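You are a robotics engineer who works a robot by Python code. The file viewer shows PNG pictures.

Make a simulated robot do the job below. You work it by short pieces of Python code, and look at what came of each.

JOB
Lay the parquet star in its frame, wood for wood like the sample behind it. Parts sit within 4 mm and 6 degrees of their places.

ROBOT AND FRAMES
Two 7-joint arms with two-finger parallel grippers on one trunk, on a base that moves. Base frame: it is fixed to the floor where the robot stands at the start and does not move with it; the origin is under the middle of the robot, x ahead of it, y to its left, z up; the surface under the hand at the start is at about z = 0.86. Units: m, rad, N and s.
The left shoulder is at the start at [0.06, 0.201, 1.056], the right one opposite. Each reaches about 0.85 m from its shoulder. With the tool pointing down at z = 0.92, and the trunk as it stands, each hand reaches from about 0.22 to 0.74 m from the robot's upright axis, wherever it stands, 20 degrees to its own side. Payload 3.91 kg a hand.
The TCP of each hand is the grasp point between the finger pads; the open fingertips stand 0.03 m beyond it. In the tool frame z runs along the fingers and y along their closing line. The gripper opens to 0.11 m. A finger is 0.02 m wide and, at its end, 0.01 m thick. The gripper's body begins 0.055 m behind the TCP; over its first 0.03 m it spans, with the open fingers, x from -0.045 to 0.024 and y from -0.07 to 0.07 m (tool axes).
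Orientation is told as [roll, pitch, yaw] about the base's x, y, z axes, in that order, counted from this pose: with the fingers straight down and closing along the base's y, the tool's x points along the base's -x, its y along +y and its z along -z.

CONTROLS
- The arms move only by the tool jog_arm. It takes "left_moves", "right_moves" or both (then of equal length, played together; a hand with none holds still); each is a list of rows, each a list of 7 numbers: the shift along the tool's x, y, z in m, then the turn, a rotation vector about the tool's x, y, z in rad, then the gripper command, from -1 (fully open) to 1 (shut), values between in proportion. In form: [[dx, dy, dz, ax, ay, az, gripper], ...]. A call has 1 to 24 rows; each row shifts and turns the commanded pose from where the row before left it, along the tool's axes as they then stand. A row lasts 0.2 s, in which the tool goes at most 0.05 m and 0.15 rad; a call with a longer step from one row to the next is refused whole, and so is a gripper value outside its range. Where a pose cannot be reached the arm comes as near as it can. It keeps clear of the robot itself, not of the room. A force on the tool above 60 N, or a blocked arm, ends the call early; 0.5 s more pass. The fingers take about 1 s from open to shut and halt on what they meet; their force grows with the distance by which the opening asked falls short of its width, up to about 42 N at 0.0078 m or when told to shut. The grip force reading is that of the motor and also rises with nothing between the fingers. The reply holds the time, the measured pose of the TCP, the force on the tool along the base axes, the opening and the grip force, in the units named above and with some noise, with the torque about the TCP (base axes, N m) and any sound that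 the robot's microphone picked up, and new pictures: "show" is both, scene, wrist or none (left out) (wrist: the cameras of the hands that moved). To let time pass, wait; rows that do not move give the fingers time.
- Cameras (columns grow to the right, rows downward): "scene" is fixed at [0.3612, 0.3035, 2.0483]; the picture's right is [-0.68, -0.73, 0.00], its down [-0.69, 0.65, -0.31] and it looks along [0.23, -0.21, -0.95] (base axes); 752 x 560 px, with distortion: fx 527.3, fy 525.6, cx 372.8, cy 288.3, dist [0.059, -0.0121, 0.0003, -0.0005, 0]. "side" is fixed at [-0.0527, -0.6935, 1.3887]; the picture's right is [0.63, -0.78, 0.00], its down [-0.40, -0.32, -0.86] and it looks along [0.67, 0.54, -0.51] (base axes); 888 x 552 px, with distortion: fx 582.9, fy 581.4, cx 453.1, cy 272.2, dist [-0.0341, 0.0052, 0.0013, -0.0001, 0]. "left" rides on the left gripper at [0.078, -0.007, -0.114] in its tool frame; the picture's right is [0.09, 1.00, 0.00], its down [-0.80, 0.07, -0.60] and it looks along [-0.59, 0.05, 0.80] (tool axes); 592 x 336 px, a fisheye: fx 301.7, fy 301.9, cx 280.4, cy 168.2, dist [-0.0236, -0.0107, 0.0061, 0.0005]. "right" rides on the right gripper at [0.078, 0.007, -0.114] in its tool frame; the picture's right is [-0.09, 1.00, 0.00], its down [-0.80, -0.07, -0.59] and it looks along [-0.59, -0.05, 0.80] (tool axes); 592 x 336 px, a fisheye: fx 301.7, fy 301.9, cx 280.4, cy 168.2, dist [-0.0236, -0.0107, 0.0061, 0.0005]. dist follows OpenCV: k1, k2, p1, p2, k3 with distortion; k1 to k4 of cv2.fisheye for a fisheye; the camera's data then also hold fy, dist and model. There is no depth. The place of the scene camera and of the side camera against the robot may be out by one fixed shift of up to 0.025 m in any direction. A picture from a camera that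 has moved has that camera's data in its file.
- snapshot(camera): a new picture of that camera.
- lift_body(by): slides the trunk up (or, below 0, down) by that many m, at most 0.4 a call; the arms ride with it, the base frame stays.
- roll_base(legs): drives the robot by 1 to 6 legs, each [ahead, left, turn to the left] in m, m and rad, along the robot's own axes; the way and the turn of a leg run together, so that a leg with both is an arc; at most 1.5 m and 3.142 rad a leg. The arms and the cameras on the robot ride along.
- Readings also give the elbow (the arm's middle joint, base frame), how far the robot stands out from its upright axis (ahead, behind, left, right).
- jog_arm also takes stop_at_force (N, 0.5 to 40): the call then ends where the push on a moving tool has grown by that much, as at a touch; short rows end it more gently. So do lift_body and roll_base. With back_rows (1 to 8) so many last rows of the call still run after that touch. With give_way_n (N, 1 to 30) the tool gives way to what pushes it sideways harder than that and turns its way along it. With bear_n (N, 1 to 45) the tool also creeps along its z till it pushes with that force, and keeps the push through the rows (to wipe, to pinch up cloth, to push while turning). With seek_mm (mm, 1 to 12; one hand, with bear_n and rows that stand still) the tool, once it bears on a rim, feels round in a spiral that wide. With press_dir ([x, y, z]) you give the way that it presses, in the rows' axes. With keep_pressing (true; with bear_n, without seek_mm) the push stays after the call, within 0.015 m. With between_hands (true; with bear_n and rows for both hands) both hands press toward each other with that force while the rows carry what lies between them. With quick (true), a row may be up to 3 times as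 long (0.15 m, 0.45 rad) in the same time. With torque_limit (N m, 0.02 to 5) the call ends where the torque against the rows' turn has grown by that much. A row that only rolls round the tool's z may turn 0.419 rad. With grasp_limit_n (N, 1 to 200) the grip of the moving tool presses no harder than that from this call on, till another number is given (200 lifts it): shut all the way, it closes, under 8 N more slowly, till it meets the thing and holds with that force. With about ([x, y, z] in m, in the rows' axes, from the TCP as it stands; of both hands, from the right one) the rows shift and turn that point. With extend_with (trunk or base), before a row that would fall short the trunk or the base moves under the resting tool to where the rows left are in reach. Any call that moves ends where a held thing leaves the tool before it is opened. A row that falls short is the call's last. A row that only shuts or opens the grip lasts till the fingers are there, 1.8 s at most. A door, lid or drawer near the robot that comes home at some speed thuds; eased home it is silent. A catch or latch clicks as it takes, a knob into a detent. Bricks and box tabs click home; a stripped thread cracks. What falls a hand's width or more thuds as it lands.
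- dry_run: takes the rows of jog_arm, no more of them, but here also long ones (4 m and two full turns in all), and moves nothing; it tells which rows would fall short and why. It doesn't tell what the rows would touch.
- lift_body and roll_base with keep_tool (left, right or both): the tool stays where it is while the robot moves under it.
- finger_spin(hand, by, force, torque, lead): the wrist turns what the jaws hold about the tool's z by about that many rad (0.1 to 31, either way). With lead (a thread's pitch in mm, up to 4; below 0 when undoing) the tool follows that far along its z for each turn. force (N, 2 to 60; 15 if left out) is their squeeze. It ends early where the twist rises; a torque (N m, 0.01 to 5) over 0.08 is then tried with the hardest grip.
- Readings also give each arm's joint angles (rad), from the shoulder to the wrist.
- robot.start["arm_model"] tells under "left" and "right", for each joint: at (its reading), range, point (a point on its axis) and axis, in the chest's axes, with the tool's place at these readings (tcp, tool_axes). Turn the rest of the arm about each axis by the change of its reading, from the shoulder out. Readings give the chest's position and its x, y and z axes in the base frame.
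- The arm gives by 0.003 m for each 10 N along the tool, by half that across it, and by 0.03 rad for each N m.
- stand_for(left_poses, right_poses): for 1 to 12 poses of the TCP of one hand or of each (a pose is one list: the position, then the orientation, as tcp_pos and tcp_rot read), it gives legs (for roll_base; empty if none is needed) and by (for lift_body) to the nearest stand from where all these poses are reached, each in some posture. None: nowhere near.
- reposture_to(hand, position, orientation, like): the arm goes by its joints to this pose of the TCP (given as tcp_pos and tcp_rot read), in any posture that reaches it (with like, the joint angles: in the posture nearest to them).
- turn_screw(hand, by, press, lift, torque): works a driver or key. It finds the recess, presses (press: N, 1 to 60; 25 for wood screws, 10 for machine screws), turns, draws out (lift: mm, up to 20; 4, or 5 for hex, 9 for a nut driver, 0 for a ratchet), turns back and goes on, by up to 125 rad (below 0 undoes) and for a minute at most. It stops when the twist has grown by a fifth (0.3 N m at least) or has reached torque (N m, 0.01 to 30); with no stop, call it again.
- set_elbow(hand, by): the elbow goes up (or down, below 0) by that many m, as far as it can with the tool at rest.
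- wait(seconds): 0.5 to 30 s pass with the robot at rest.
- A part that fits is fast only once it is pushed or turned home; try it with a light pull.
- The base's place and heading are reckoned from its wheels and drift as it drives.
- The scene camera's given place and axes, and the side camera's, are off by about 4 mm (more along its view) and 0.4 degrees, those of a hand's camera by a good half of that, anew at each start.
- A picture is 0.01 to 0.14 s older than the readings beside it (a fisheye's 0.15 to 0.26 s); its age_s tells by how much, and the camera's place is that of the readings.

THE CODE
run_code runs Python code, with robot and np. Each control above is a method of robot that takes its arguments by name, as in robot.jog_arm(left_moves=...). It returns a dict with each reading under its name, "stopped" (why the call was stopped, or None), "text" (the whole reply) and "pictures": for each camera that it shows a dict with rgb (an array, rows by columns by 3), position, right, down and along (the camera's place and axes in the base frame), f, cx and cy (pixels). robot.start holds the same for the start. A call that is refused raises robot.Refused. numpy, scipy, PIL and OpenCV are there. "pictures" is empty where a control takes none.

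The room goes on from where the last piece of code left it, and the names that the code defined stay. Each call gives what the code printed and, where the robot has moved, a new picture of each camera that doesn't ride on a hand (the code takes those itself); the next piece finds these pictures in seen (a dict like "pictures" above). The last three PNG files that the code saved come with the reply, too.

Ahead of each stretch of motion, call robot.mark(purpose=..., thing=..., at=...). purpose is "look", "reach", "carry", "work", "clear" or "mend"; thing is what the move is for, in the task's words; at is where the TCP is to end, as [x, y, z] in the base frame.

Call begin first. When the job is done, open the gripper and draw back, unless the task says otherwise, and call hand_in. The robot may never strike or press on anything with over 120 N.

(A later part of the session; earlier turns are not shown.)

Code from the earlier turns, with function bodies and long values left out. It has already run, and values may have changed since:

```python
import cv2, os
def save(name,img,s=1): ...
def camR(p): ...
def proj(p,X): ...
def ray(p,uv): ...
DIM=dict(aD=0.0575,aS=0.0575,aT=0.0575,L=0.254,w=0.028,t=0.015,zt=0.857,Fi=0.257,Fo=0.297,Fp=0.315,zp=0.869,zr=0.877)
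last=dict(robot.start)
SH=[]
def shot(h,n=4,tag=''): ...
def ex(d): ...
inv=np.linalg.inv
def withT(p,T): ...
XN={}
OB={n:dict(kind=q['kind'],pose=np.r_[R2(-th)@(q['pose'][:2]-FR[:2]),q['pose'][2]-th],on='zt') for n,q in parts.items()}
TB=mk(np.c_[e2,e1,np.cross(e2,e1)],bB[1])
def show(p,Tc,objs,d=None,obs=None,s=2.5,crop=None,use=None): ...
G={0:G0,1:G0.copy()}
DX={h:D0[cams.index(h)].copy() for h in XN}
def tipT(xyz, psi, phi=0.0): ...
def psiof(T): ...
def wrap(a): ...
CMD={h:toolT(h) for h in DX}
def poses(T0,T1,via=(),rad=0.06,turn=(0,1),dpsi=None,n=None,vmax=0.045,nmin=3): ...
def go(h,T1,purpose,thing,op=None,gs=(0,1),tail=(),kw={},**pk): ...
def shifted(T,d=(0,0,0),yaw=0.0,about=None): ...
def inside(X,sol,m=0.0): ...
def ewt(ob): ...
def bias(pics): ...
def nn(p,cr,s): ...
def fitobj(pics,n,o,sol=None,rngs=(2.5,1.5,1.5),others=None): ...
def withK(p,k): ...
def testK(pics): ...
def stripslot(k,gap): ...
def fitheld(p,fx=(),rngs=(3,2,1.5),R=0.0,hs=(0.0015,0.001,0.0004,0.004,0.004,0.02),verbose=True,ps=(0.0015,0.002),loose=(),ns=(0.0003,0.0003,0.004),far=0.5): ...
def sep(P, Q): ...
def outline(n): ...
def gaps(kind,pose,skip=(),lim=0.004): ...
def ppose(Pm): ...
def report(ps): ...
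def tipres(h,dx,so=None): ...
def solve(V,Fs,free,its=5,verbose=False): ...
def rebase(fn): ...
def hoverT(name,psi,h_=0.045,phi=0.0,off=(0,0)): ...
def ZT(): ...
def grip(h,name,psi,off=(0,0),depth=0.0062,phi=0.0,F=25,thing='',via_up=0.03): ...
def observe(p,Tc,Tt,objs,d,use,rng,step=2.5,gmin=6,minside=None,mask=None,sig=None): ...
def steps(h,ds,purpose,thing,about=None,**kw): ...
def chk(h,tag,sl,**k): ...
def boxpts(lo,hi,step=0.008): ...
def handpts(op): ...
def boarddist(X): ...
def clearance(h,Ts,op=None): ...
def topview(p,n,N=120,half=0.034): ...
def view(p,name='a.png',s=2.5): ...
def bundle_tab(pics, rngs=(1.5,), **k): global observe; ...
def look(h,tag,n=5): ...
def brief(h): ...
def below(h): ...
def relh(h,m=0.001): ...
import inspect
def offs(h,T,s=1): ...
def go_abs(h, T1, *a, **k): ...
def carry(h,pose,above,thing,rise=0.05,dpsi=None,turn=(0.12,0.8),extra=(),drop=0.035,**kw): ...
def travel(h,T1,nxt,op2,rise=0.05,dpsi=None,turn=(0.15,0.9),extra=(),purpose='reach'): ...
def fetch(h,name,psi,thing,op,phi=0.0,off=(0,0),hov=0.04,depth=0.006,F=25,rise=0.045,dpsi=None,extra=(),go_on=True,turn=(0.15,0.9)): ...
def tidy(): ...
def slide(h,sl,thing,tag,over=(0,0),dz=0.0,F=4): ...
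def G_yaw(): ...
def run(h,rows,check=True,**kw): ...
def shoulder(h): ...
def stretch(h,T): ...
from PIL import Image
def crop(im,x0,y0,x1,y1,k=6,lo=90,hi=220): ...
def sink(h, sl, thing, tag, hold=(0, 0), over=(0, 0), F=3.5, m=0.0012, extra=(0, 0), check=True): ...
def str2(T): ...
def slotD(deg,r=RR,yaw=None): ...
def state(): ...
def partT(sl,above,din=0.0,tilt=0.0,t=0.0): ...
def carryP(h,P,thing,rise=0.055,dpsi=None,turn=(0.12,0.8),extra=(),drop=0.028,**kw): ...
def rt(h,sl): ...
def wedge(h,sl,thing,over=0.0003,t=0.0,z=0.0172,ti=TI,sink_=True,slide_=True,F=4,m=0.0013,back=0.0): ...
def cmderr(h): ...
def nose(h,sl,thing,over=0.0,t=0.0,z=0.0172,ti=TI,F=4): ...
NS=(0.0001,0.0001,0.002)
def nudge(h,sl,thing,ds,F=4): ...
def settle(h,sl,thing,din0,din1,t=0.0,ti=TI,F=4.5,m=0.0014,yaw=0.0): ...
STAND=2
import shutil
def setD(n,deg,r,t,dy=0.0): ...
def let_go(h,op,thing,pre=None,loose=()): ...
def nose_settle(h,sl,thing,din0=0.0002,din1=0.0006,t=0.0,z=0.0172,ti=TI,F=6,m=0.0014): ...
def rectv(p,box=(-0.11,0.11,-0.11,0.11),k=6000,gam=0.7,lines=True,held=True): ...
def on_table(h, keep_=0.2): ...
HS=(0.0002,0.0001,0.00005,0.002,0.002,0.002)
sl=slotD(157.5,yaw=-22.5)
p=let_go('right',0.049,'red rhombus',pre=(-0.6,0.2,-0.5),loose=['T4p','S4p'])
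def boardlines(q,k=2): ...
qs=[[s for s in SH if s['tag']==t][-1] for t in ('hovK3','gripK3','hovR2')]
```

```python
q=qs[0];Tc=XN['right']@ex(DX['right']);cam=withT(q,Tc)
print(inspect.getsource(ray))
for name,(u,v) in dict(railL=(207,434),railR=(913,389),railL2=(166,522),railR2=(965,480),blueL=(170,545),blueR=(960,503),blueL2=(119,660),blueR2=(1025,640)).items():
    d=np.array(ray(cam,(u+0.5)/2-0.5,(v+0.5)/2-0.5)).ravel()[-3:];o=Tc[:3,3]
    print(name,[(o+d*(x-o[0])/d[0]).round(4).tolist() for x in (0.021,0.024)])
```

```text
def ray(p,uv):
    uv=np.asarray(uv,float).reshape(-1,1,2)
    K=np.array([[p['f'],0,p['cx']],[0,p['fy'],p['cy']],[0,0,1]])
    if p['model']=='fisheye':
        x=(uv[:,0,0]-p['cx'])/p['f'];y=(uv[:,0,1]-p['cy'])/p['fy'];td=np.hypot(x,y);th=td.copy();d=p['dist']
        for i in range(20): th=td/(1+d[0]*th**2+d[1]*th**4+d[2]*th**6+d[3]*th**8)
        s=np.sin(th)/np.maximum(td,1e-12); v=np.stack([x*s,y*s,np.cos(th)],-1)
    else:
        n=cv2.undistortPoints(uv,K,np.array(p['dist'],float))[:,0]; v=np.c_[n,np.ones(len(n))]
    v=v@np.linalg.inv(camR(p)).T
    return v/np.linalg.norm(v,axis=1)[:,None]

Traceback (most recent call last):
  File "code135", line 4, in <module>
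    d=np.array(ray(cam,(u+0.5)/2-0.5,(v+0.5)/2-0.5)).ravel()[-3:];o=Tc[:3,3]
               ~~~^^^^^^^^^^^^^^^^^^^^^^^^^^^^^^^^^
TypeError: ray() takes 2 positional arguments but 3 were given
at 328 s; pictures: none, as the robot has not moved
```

```python
import inspect
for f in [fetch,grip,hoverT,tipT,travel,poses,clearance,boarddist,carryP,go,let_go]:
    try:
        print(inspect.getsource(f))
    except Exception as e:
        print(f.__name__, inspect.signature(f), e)
print(OB['R3'])
state()
```

```text
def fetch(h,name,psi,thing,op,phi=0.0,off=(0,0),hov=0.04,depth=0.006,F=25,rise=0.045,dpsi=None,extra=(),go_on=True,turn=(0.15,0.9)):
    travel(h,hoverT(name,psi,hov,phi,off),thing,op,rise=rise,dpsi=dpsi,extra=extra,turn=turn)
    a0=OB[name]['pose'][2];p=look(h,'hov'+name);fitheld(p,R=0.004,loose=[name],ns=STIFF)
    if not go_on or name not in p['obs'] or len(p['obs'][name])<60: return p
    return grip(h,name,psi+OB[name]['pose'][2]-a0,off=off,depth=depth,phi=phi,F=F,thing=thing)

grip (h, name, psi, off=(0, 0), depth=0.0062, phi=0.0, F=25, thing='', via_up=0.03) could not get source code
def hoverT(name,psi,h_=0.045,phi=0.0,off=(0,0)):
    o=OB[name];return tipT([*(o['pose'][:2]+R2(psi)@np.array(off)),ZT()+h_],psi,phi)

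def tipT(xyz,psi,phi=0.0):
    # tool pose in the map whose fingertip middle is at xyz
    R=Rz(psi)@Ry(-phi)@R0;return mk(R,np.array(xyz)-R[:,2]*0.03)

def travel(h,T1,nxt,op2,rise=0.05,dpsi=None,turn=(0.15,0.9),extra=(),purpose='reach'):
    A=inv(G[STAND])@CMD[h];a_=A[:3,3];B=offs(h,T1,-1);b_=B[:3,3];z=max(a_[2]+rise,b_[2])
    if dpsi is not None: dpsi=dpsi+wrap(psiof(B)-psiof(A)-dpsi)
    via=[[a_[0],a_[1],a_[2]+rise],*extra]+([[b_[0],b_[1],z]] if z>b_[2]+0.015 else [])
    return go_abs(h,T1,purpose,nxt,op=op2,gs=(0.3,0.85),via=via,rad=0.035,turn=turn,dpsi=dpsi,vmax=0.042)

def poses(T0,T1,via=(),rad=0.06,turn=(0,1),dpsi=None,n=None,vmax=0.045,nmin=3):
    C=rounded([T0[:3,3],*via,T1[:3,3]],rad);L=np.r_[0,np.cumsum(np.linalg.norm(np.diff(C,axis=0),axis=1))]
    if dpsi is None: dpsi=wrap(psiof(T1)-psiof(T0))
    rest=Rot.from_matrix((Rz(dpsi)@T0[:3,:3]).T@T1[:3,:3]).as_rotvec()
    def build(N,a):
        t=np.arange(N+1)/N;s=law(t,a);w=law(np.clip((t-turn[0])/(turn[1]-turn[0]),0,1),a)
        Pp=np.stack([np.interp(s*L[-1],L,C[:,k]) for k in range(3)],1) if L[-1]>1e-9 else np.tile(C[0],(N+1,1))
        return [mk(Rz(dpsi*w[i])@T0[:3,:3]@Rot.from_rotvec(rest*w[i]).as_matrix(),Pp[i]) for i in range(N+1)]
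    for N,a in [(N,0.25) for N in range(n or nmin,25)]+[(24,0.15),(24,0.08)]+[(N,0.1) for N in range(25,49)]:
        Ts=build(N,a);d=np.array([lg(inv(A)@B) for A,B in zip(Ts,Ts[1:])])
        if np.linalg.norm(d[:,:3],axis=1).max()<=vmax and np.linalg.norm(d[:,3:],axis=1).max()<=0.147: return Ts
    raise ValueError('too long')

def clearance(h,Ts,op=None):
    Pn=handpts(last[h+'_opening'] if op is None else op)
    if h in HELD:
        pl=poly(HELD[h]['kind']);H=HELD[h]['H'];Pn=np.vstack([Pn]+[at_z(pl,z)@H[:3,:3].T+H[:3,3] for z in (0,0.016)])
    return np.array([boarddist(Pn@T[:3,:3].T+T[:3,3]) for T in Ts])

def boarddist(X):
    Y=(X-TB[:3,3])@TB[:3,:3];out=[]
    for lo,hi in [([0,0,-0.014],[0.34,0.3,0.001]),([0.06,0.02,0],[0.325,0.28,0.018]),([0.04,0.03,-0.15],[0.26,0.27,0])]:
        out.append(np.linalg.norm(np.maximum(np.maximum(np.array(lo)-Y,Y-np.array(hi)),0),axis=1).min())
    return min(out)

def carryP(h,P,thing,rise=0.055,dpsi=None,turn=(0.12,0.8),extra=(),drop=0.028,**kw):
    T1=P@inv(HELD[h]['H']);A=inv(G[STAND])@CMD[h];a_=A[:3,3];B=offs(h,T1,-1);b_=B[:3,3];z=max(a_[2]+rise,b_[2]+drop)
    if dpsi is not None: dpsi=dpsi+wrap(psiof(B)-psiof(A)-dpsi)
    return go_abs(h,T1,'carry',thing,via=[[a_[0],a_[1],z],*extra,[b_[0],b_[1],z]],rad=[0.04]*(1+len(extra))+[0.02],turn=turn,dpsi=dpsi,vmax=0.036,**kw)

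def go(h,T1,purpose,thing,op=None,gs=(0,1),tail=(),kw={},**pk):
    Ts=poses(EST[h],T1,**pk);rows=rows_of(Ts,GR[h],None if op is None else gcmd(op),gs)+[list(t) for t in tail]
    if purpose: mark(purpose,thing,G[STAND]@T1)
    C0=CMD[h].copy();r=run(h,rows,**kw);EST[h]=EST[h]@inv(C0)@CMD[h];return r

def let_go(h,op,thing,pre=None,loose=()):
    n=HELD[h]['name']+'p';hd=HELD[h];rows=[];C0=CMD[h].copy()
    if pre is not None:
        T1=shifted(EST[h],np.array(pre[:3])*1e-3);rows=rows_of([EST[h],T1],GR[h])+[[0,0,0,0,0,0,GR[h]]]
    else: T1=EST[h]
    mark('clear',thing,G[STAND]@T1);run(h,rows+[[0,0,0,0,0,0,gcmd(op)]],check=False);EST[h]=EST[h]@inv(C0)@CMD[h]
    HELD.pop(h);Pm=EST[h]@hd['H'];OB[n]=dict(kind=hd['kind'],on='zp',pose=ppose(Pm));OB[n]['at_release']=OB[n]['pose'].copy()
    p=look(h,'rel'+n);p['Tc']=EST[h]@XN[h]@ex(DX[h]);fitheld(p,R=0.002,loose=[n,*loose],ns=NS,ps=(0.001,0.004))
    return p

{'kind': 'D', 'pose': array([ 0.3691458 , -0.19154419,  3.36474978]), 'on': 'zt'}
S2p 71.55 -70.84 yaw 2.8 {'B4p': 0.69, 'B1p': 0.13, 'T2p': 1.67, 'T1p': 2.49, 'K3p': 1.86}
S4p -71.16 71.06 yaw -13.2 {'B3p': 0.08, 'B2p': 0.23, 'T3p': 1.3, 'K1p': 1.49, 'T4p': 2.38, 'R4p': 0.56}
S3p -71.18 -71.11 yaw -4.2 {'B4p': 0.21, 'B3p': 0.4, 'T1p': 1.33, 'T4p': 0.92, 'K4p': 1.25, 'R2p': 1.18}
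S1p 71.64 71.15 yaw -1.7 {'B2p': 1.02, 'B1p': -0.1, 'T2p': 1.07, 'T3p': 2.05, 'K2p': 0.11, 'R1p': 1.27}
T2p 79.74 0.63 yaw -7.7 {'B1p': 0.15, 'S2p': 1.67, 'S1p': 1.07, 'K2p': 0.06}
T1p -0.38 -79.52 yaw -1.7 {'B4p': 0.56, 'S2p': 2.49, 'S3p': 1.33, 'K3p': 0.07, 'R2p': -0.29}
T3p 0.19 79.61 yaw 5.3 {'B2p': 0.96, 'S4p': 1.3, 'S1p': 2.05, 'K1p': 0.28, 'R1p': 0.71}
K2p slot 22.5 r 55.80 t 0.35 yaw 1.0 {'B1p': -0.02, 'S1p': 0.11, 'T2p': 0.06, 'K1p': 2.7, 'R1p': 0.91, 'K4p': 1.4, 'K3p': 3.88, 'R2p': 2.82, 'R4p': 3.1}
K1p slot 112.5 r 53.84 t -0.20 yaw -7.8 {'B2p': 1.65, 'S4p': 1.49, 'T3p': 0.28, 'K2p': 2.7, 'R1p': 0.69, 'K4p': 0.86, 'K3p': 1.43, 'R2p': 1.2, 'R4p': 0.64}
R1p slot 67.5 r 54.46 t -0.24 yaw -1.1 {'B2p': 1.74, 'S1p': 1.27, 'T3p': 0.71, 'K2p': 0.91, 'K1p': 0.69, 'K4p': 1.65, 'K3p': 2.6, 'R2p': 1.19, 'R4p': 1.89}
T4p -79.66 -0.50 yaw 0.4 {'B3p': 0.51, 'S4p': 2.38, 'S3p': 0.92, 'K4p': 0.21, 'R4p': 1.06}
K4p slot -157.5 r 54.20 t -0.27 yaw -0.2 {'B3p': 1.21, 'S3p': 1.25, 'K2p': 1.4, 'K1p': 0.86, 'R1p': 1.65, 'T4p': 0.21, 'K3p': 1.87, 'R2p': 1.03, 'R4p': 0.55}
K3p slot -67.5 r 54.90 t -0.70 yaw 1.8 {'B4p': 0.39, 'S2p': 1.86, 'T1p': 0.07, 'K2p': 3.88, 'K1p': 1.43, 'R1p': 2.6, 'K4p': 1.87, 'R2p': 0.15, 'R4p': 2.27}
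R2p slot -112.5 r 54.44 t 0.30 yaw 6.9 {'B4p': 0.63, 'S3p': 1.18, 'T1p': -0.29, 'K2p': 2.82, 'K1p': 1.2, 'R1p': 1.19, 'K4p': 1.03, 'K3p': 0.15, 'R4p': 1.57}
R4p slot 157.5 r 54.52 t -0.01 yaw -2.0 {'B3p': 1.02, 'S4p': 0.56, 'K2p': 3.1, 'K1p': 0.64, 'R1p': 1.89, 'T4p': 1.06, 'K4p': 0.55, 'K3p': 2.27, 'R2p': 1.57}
at 328 s; pictures: none, as the robot has not moved
```

```python
from PIL import Image
ps=robot.snapshot(camera='scene');pd_=robot.snapshot(camera='side')
Image.fromarray(ps['pictures']['scene']['rgb']).resize((1504,1120),Image.LANCZOS).save('/tmp/a.png')
Image.fromarray(pd_['pictures']['side']['rgb']).resize((1776,1104),Image.LANCZOS).save('/tmp/b.png')
```

```text
at 328 s; pictures: a.png, b.png
```

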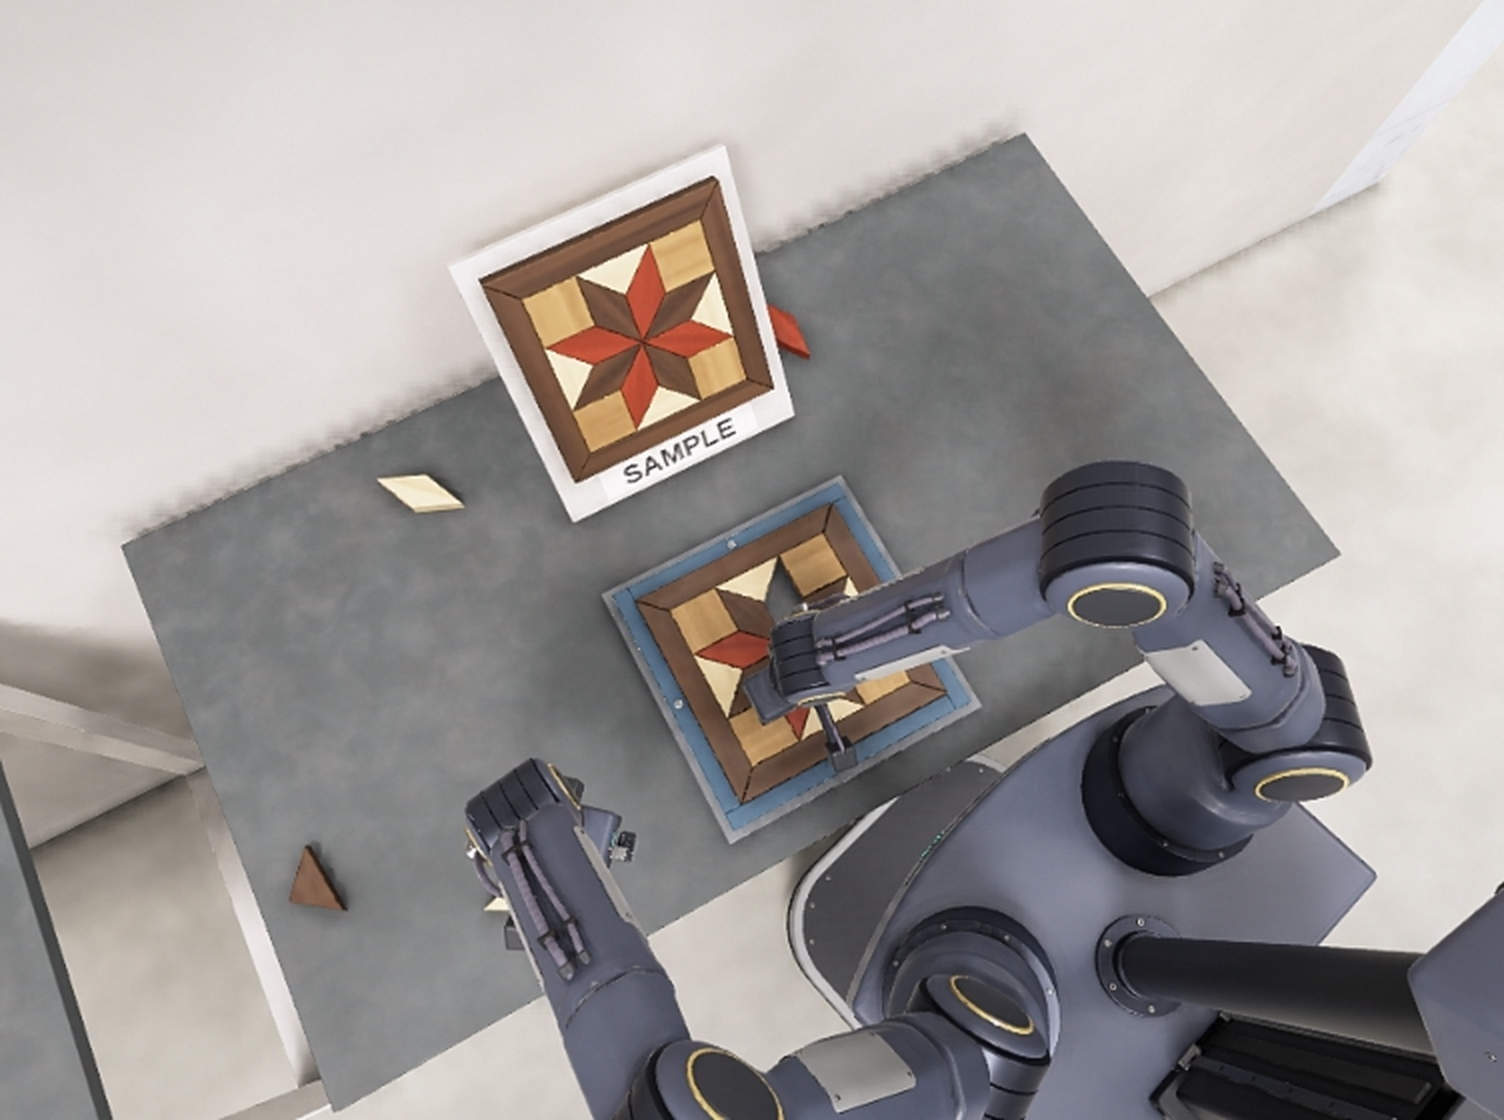

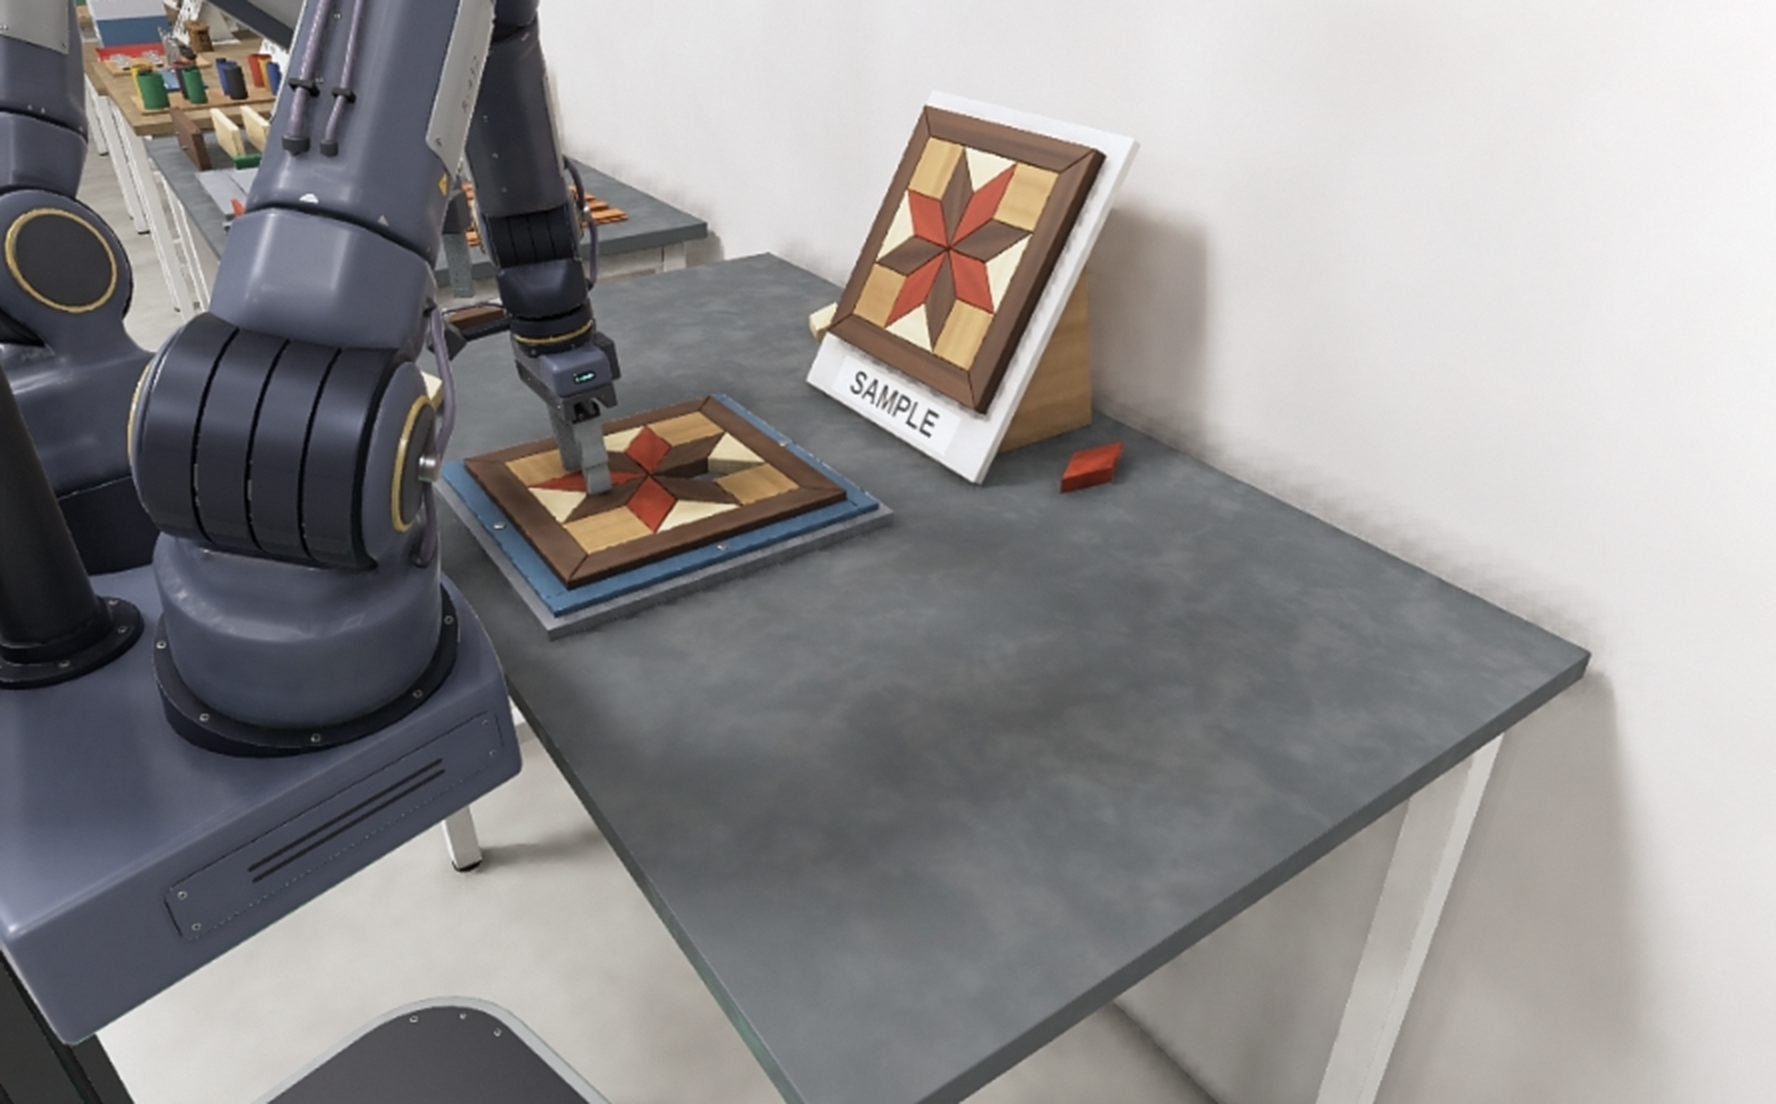

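```python
psi=wrap(OB['R3']['pose'][2]-np.pi+np.pi/8);print(np.degrees(psi))
def clr2(T,op,hw=0.07):
    Pn=np.vstack([handpts(op),boxpts([-0.024,-hw,-0.085],[0.024,hw,-0.055]),boxpts([-0.045,-0.03,-0.085],[0.024,0.03,-0.055])])
    return boarddist(Pn@T[:3,:3].T+T[:3,3])
print(TB.round(4))
for ph in (25,30,33,36,40,45):
    T=hoverT('R3',psi,-0.0025,np.radians(ph),(0.001,0))
    Pn=handpts(0.054)@T[:3,:3].T+T[:3,3]
    print(ph,'clr %.1f  cons %.1f'%(clearance('right',[T],0.054)[0]*1e3,clr2(T,0.054)*1e3),'stretch %.3f'%stretch('right',T),'minz-zt %.1f'%((Pn[:,2].min()-DIM['zt'])*1e3), 'cam z',((T@XN['right'])[2,3]-DIM['zt']).round(3))
print(ZT(),DIM)
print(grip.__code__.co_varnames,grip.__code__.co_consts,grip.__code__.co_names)
```

```text
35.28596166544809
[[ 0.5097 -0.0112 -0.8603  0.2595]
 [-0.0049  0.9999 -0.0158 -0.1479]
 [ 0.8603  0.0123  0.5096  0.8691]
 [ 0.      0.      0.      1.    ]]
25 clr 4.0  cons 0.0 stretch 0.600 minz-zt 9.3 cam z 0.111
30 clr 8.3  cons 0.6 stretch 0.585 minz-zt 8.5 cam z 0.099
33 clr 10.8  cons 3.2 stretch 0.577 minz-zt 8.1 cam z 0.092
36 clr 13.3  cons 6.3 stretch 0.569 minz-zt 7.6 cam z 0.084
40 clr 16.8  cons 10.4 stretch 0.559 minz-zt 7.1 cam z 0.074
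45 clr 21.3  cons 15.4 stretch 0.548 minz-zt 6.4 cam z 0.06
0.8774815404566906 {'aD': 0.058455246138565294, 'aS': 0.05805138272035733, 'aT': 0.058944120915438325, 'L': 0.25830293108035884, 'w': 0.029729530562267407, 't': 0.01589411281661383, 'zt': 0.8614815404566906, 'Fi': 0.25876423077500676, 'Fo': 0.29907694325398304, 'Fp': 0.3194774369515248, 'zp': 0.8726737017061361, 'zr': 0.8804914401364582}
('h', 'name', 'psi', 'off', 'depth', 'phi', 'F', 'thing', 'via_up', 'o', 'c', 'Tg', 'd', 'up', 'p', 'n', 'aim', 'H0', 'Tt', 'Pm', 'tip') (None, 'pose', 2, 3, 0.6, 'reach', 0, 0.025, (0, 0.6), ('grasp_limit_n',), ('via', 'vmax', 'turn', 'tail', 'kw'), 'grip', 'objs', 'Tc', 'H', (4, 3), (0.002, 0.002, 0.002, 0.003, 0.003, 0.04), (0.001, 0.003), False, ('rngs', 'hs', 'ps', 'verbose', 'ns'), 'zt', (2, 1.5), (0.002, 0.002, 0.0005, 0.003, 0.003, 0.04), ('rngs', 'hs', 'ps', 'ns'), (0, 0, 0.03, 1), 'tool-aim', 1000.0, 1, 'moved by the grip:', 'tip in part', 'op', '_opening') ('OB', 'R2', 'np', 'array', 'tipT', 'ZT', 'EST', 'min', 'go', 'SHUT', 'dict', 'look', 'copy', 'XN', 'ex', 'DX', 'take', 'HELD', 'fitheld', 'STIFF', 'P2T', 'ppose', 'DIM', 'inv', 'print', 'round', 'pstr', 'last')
at 328 s; pictures: none, as the robot has not moved
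```

```python
p=shot('right',3,'bodychk')
print(p['position'],last['right_tcp_pos'] if 'right_tcp_pos' in last else list(last))
Tt=CMD['right']
def boxlines(lo,hi):
    import itertools
    c=[np.array(v) for v in itertools.product(*zip(lo,hi))];L=[]
    for i in range(8):
        for j in range(i+1,8):
            if (c[i]!=c[j]).sum()==1: L.append(np.linspace(c[i],c[j],12))
    return L
import cv2
def ov(p,s,crop_=None):
    im=cv2.resize(np.clip(p['rgb'],0,255).astype(np.uint8),None,fx=s,fy=s,interpolation=cv2.INTER_CUBIC).copy()
    for hw,col in ((0.058,(0,255,0)),(0.07,(255,0,0))):
        for l in boxlines([-0.023,-hw,-0.085],[0.023,hw,-0.055]):
            uv=(proj(p,l@Tt[:3,:3].T+Tt[:3,3])+0.5)*s-0.5
            cv2.polylines(im,[uv.astype(np.int32)],False,col,1)
    if crop_: x0,y0,x1,y1=[int(v*s) for v in crop_];im=im[y0:y1,x0:x1]
    return im
save('a.png',ov(p,2.5))
q=pd_['pictures']['side'];save('b.png',ov(q,7,(220,120,360,260)))
q=ps['pictures']['scene'];save('c.png',ov(q,7,(340,270,480,400)))
```

```text
[0.4145 0.1462 1.0294] [0.4953, 0.1169, 0.921]
at 328 s; pictures: a.png, b.png, c.png
```

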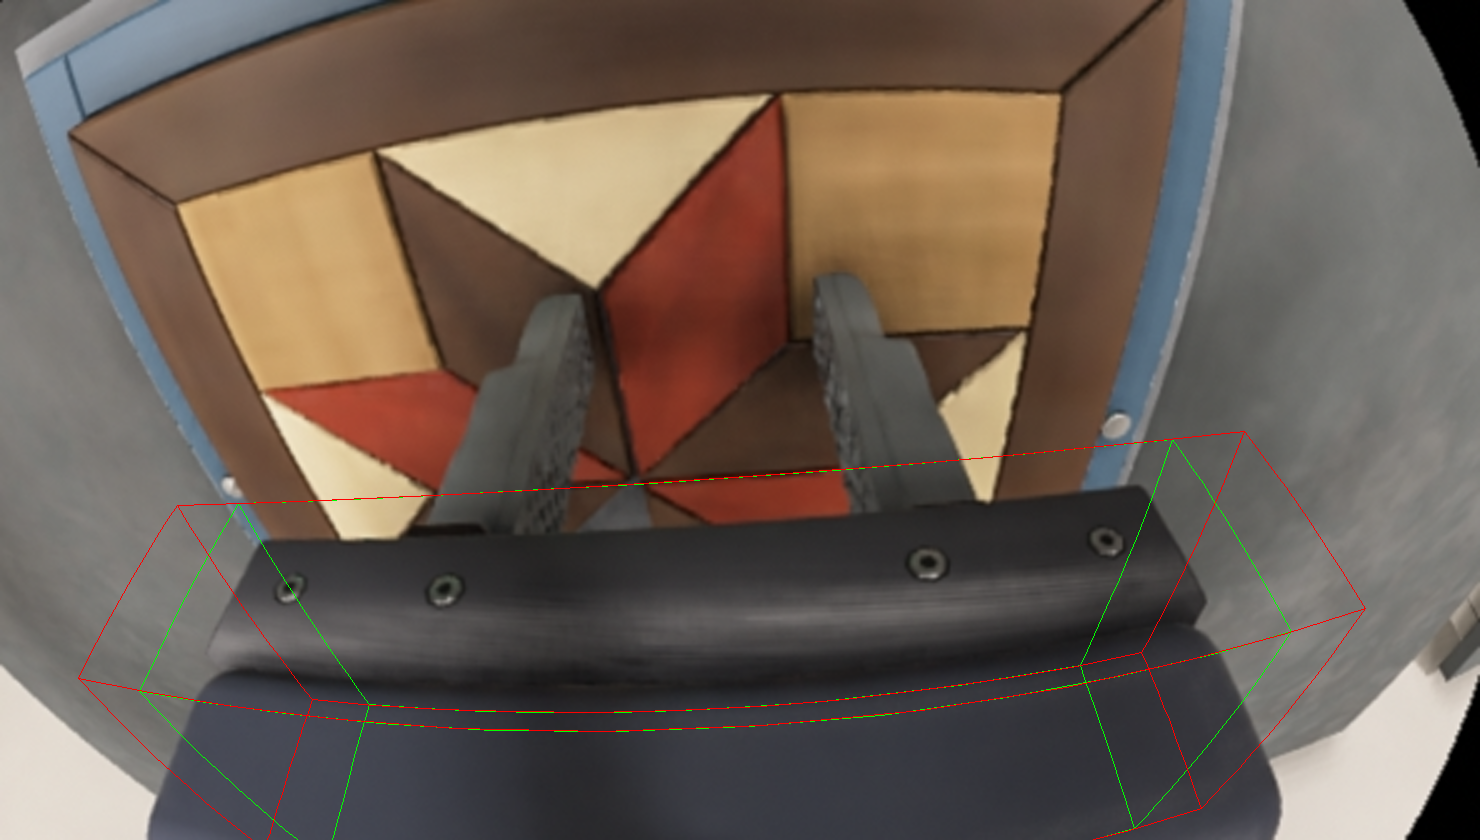

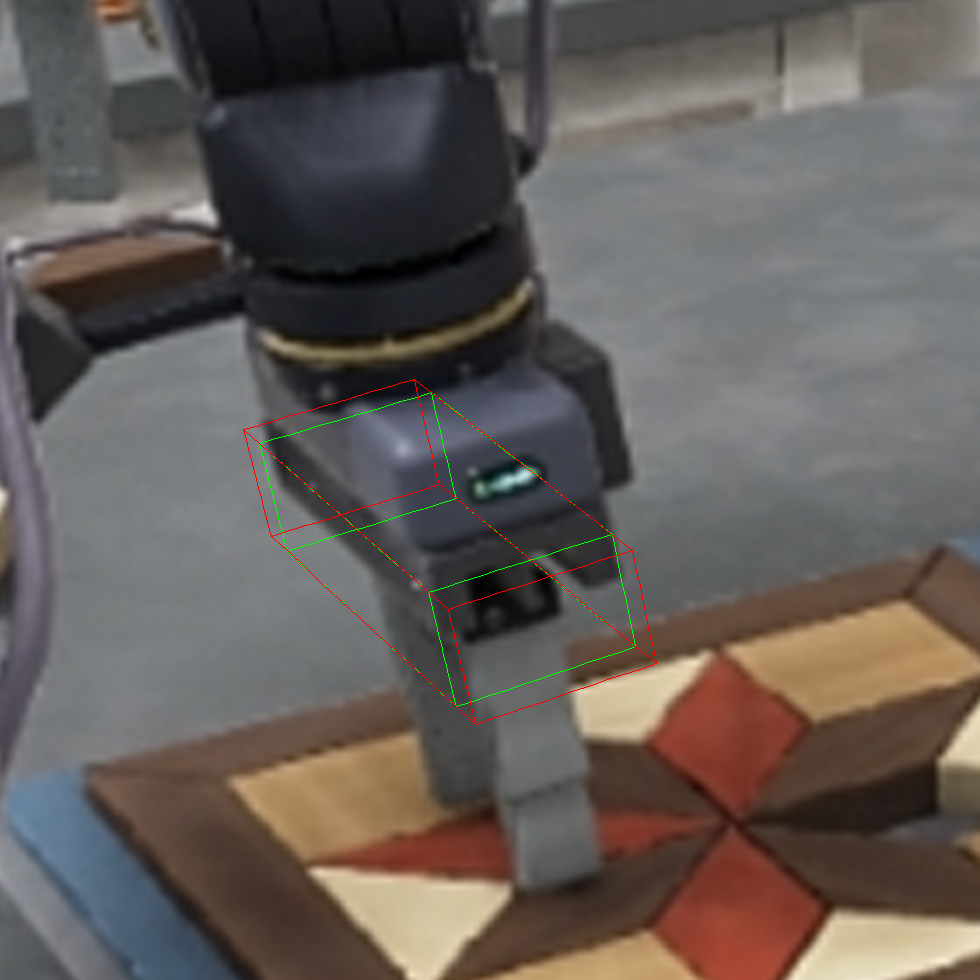

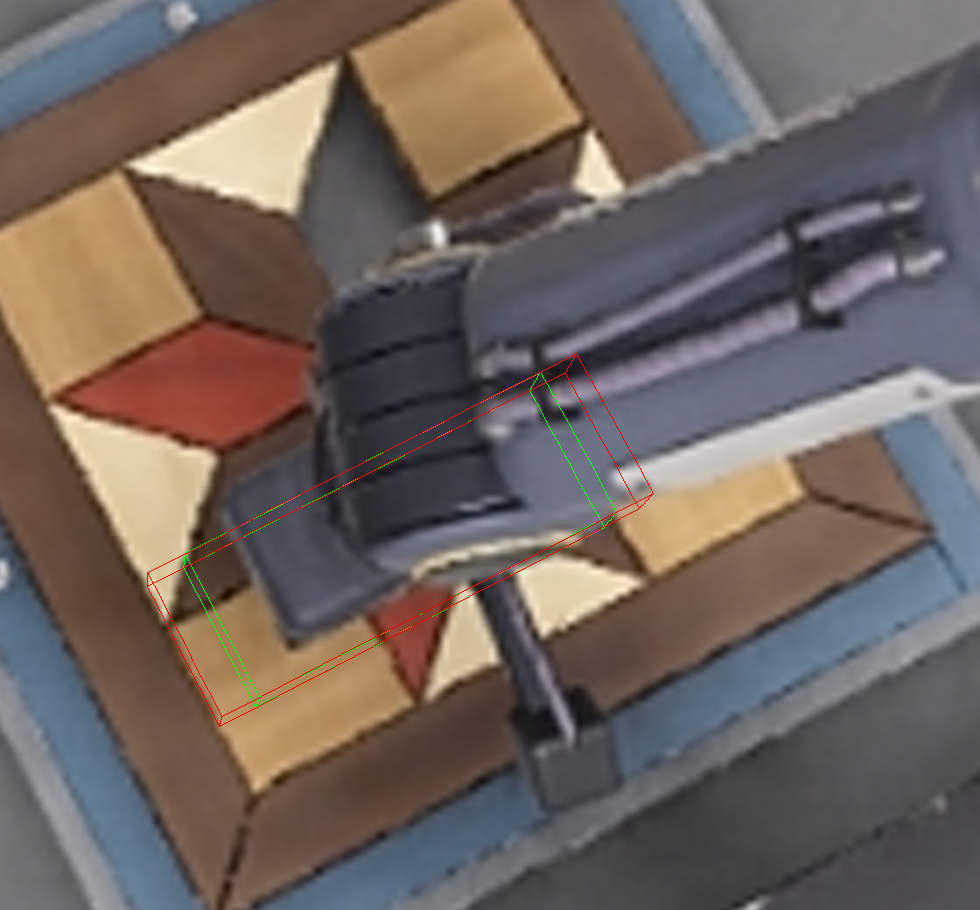

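```python
phi=np.radians(34);h='right'
Th=hoverT('R3',psi,0.034,phi,(-0.010,-0.002))
A=inv(G[STAND])@CMD[h];a_=A[:3,3];print(a_.round(3),Th[:3,3].round(3),np.degrees(psiof(A)))
for ex_ in ([[0.17,-0.22,0.975],[0.29,-0.24,0.96]],[[0.22,-0.25,0.97]],[[0.25,-0.255,0.968]]):
    via=[[a_[0],a_[1],a_[2]+0.05],*ex_]
    Ts=poses(A,offs(h,Th,-1),via=via,rad=0.035,turn=(0.15,0.75),vmax=0.042)
    print(len(Ts),(clearance(h,Ts,0.054)*1e3).round(0),max(stretch(h,T) for T in Ts))
    print('  minz',np.array([((handpts(0.054)@T[:3,:3].T+T[:3,3])[:,2].min()-DIM['zt'])*1e3 for T in Ts]).round(0))
```

```text
[-0.053  0.021  0.92 ] [ 0.348 -0.209  0.936] -0.4054924450156071
19 [284. 285. 288. 290. 277. 254. 224. 195. 167. 144. 129. 113.  89.  64.  44.  34.  27.  22.  21.] 0.5633495393844336
  minz [27. 32. 46. 67. 78. 78. 79. 79. 80. 80. 81. 81. 78. 73. 67. 58. 51. 46. 44.]
19 [284. 285. 288. 289. 276. 251. 220. 189. 159. 134. 116. 103.  94.  71.  40.  28.  24.  21.  21.] 0.5633495393844336
  minz [27. 32. 46. 67. 77. 77. 77. 77. 77. 77. 77. 77. 77. 72. 62. 54. 49. 46. 44.]
19 [284. 285. 288. 289. 275. 249. 216. 185. 153. 125. 105.  91.  80.  71.  47.  33.  26.  21.  21.] 0.5633495393844336
  minz [27. 32. 46. 67. 77. 77. 76. 76. 76. 76. 76. 76. 76. 74. 65. 56. 50. 46. 44.]
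at 328 s; pictures: none, as the robot has not moved
```

```python
p=fetch('right','R3',psi,'red rhombus',0.054,phi=phi,off=(-0.010,-0.002),hov=0.034,rise=0.05,extra=[[0.25,-0.255,0.968]],go_on=False,turn=(0.15,0.75))
print(OB['R3']['pose'],{k:len(v) for k,v in p['obs'].items()},last['meanF'])
save('a.png',np.vstack([show(p,p['Tc'],p['all'],obs=p['obs'],s=2.5)]))
```

```text
right t 332.9 F [-0.2, -0.3, -0.5] op 0.0539 gf 0.1 q [0.407, 1.066, 0.422, 1.058, -0.613, 0.546, -0.305] trunk 0.018
hovR3 cam [-0.5  0.   0.7] [ 0.3 -0.2  0. ] n 140 med 0.09
  moved {'R3': [0.8, -0.0, 9.4]}
[ 0.36994626 -0.19155364  3.37419798] {'R3': 140} [0.1, -0.31, -0.52]
at 333 s; pictures: scene, side, a.png
```

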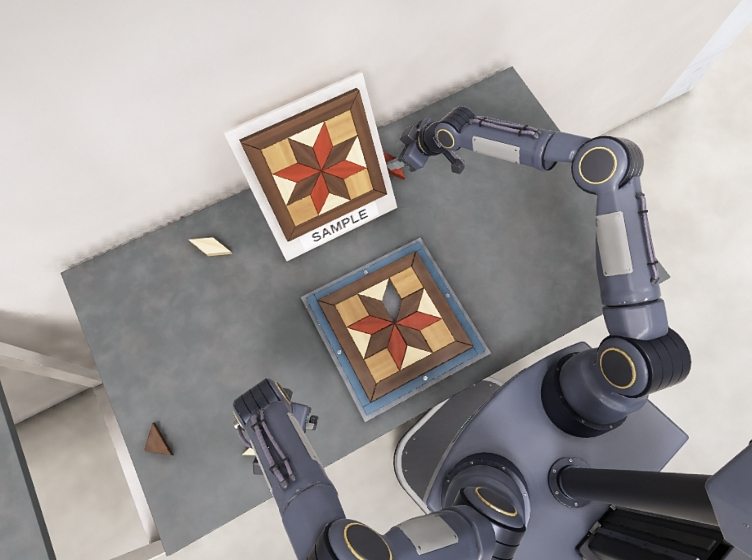

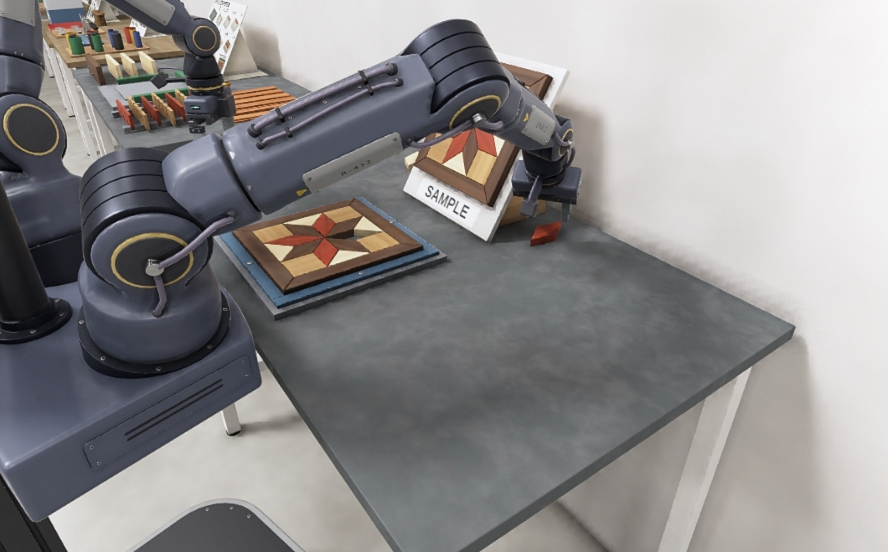

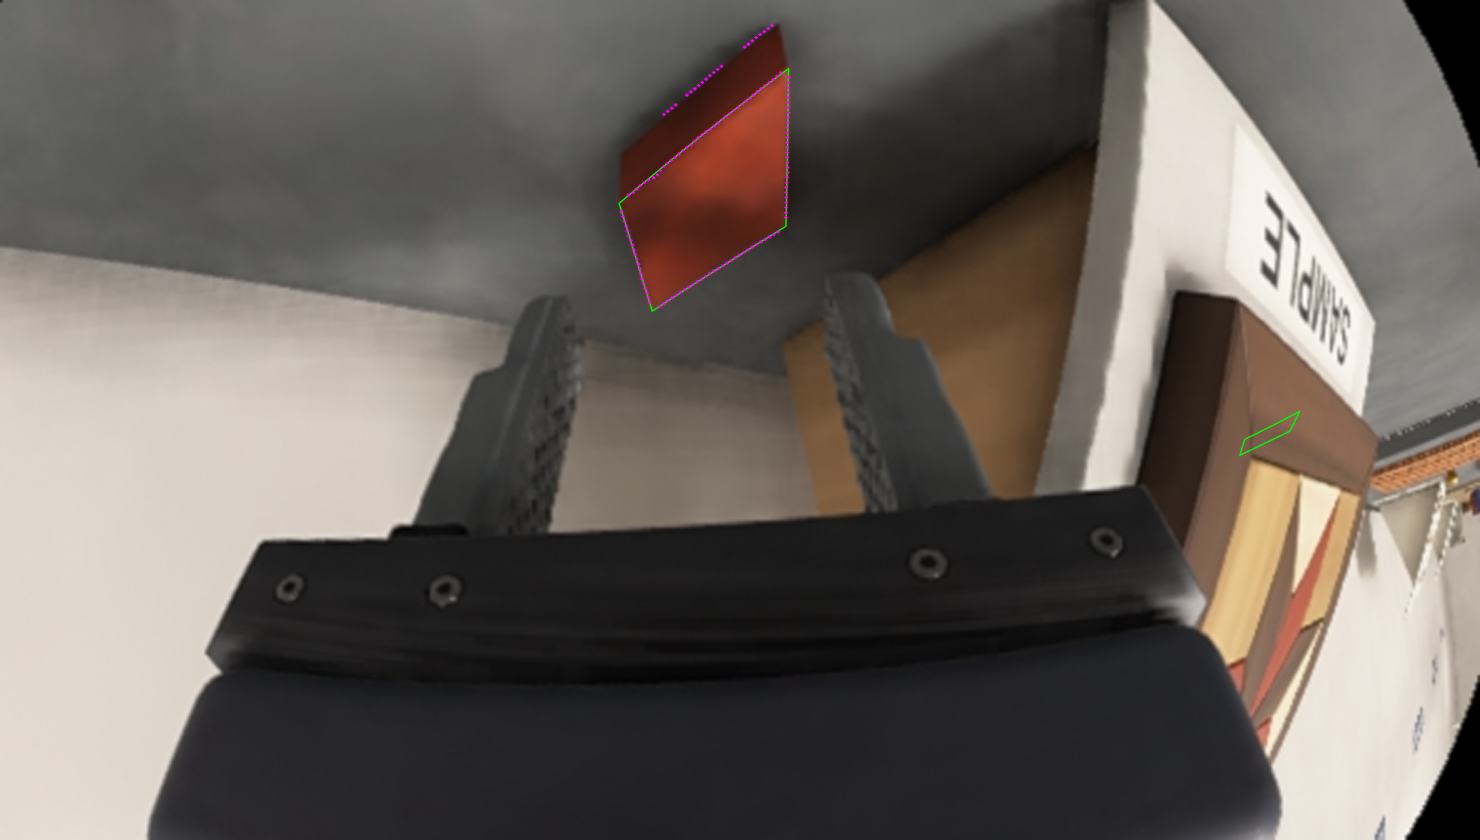

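```python
pc=withT(p,p['Tc']);s=2.5
im=cv2.resize(np.clip(p['rgb'],0,255).astype(np.uint8),None,fx=s,fy=s,interpolation=cv2.INTER_CUBIC).copy()
for lo,hi in [([0,0,-0.010],[0.34,0.3,0.0]),([0.06,0.02,0],[0.325,0.28,0.018])]:
    for l in boxlines(lo,hi):
        l=np.linspace(l[0],l[-1],60);X=l@TB[:3,:3].T+TB[:3,3]
        c=(X-pc['position'])@camR(pc).T;ok=c[:,2]>0.01
        if ok.sum()>1: cv2.polylines(im,[((proj(pc,X[ok])+0.5)*s-0.5).astype(np.int32)],False,(0,255,0),1)
save('a.png',im)
q=robot.snapshot(camera='scene')['pictures']['scene']
save('b.png',cv2.resize(q['rgb'][230:430,295:500],None,fx=5,fy=5,interpolation=cv2.INTER_CUBIC))
psi=wrap(OB['R3']['pose'][2]-np.pi+np.pi/8)
for ph in (34,36):
    Tg=hoverT('R3',psi,-0.0025,np.radians(ph),(0.002,0));print(ph,clearance(h,[Tg],0.054)*1e3,clearance(h,[shifted(Tg,np.array([0,0,0.02]))],0.054)*1e3)
```

```text
34 [11.60856374] [13.62646202]
36 [13.28710034] [15.86365605]
at 333 s; pictures: a.png, b.png
```

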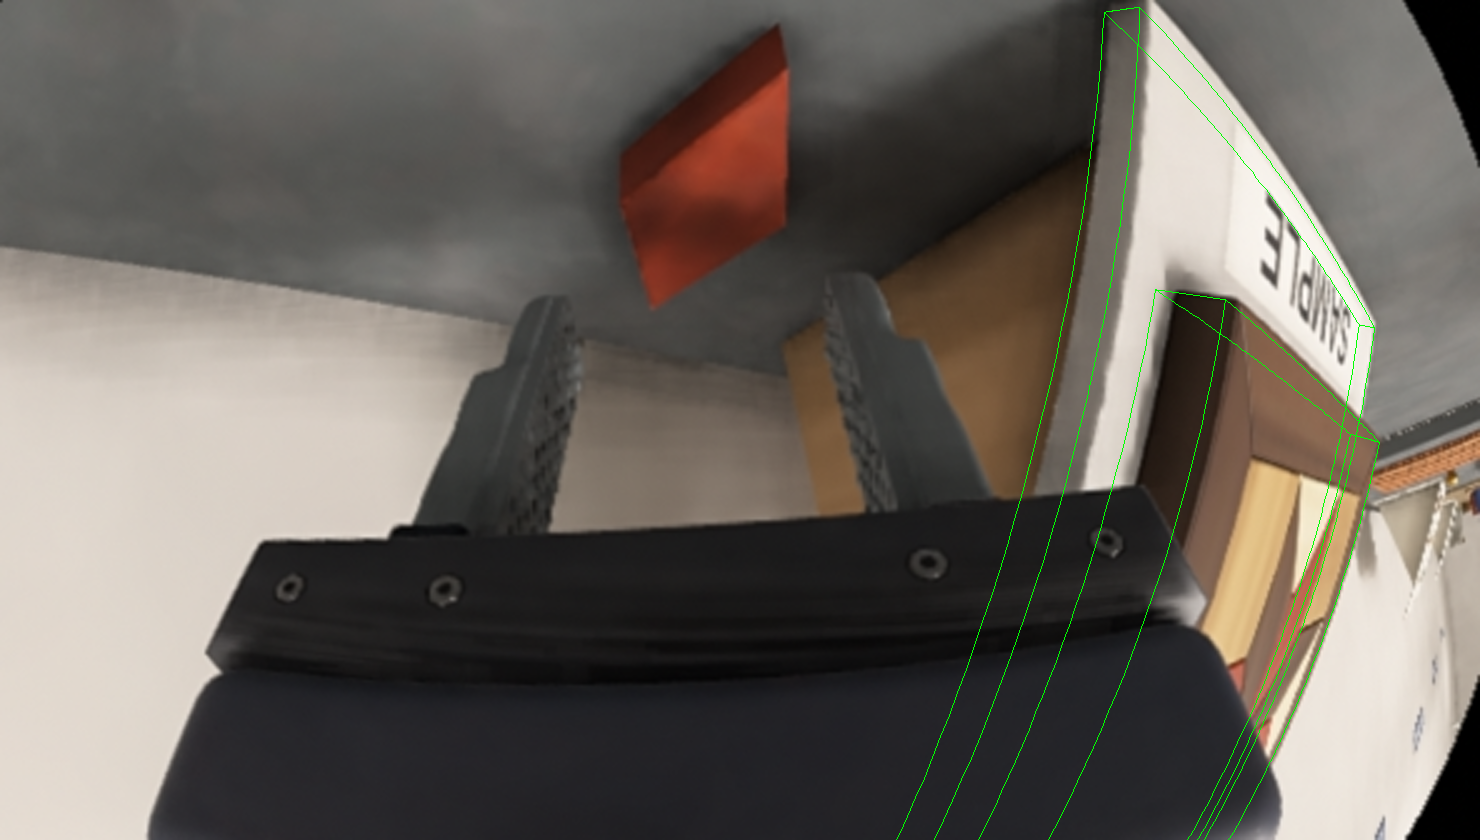

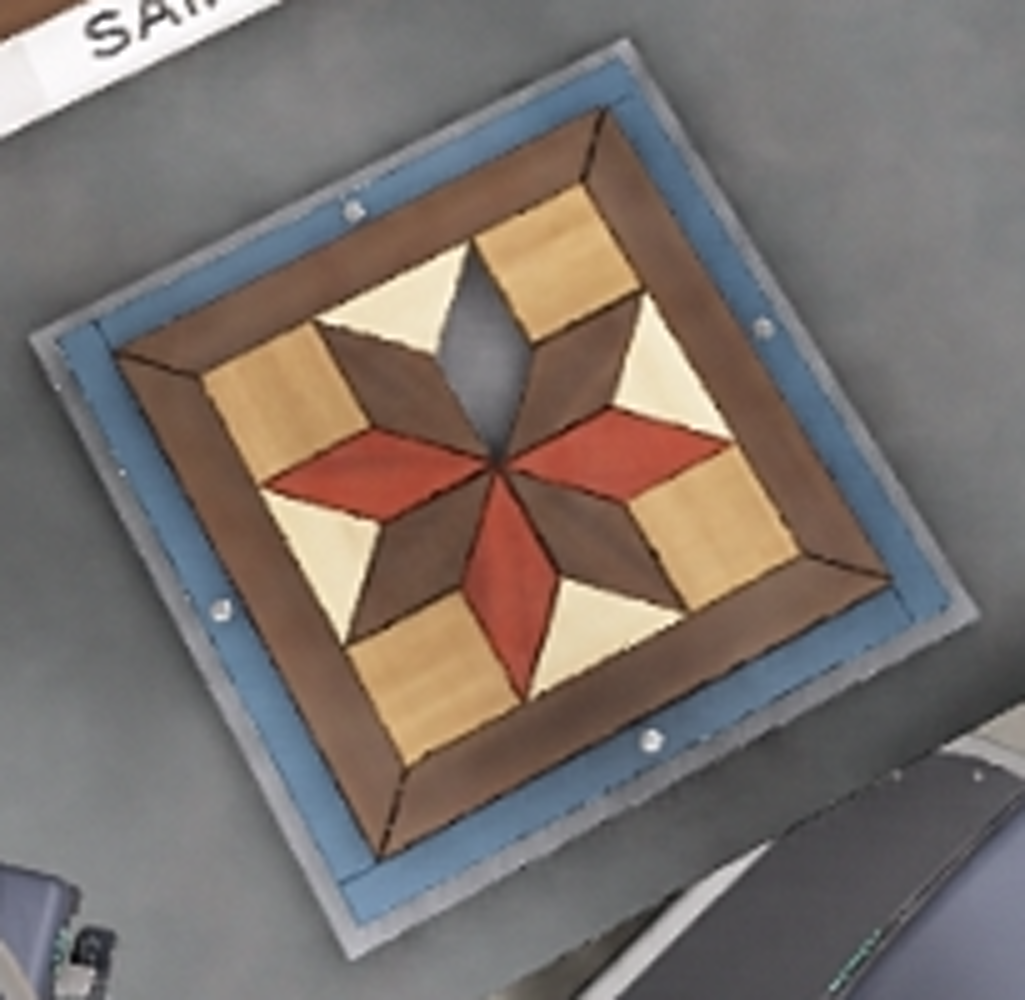

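```python
p=grip('right','R3',psi,off=(0.002,0),depth=0.0028,phi=np.radians(34),F=33,thing='red rhombus')
view(p);print(last['meanF'])
print('lowest',below('right') if True else None)
```

```text
right t 335.2 F [-0.1, -0.8, 0.3] op 0.0396 gf 29.7 q [0.4, 1.169, 0.429, 0.984, -0.668, 0.525, -0.3] trunk 0.018
gripR3 cam [0. 0. 0.] [-0.  0.  0.] n 95 med 0.09
  held d [-0.37  0.02 -0.26] [ 0.3 -1.4  0.1] sd [0.35 0.17 0.21 3.51 2.23 2.29] n 95
tool-aim [-0.  0.  0.] moved by the grip: xy [-0.97 -0.08] mm yaw 2.1 mrad, -10.8 over floor, tilt [-1.2 -0.6] tip in part [-2.83 -0.62 12.77] op 0.0396
[0.13, 0.1, 0.08]
lowest 0.007188161098296411
at 336 s; pictures: scene, side, a.png
```

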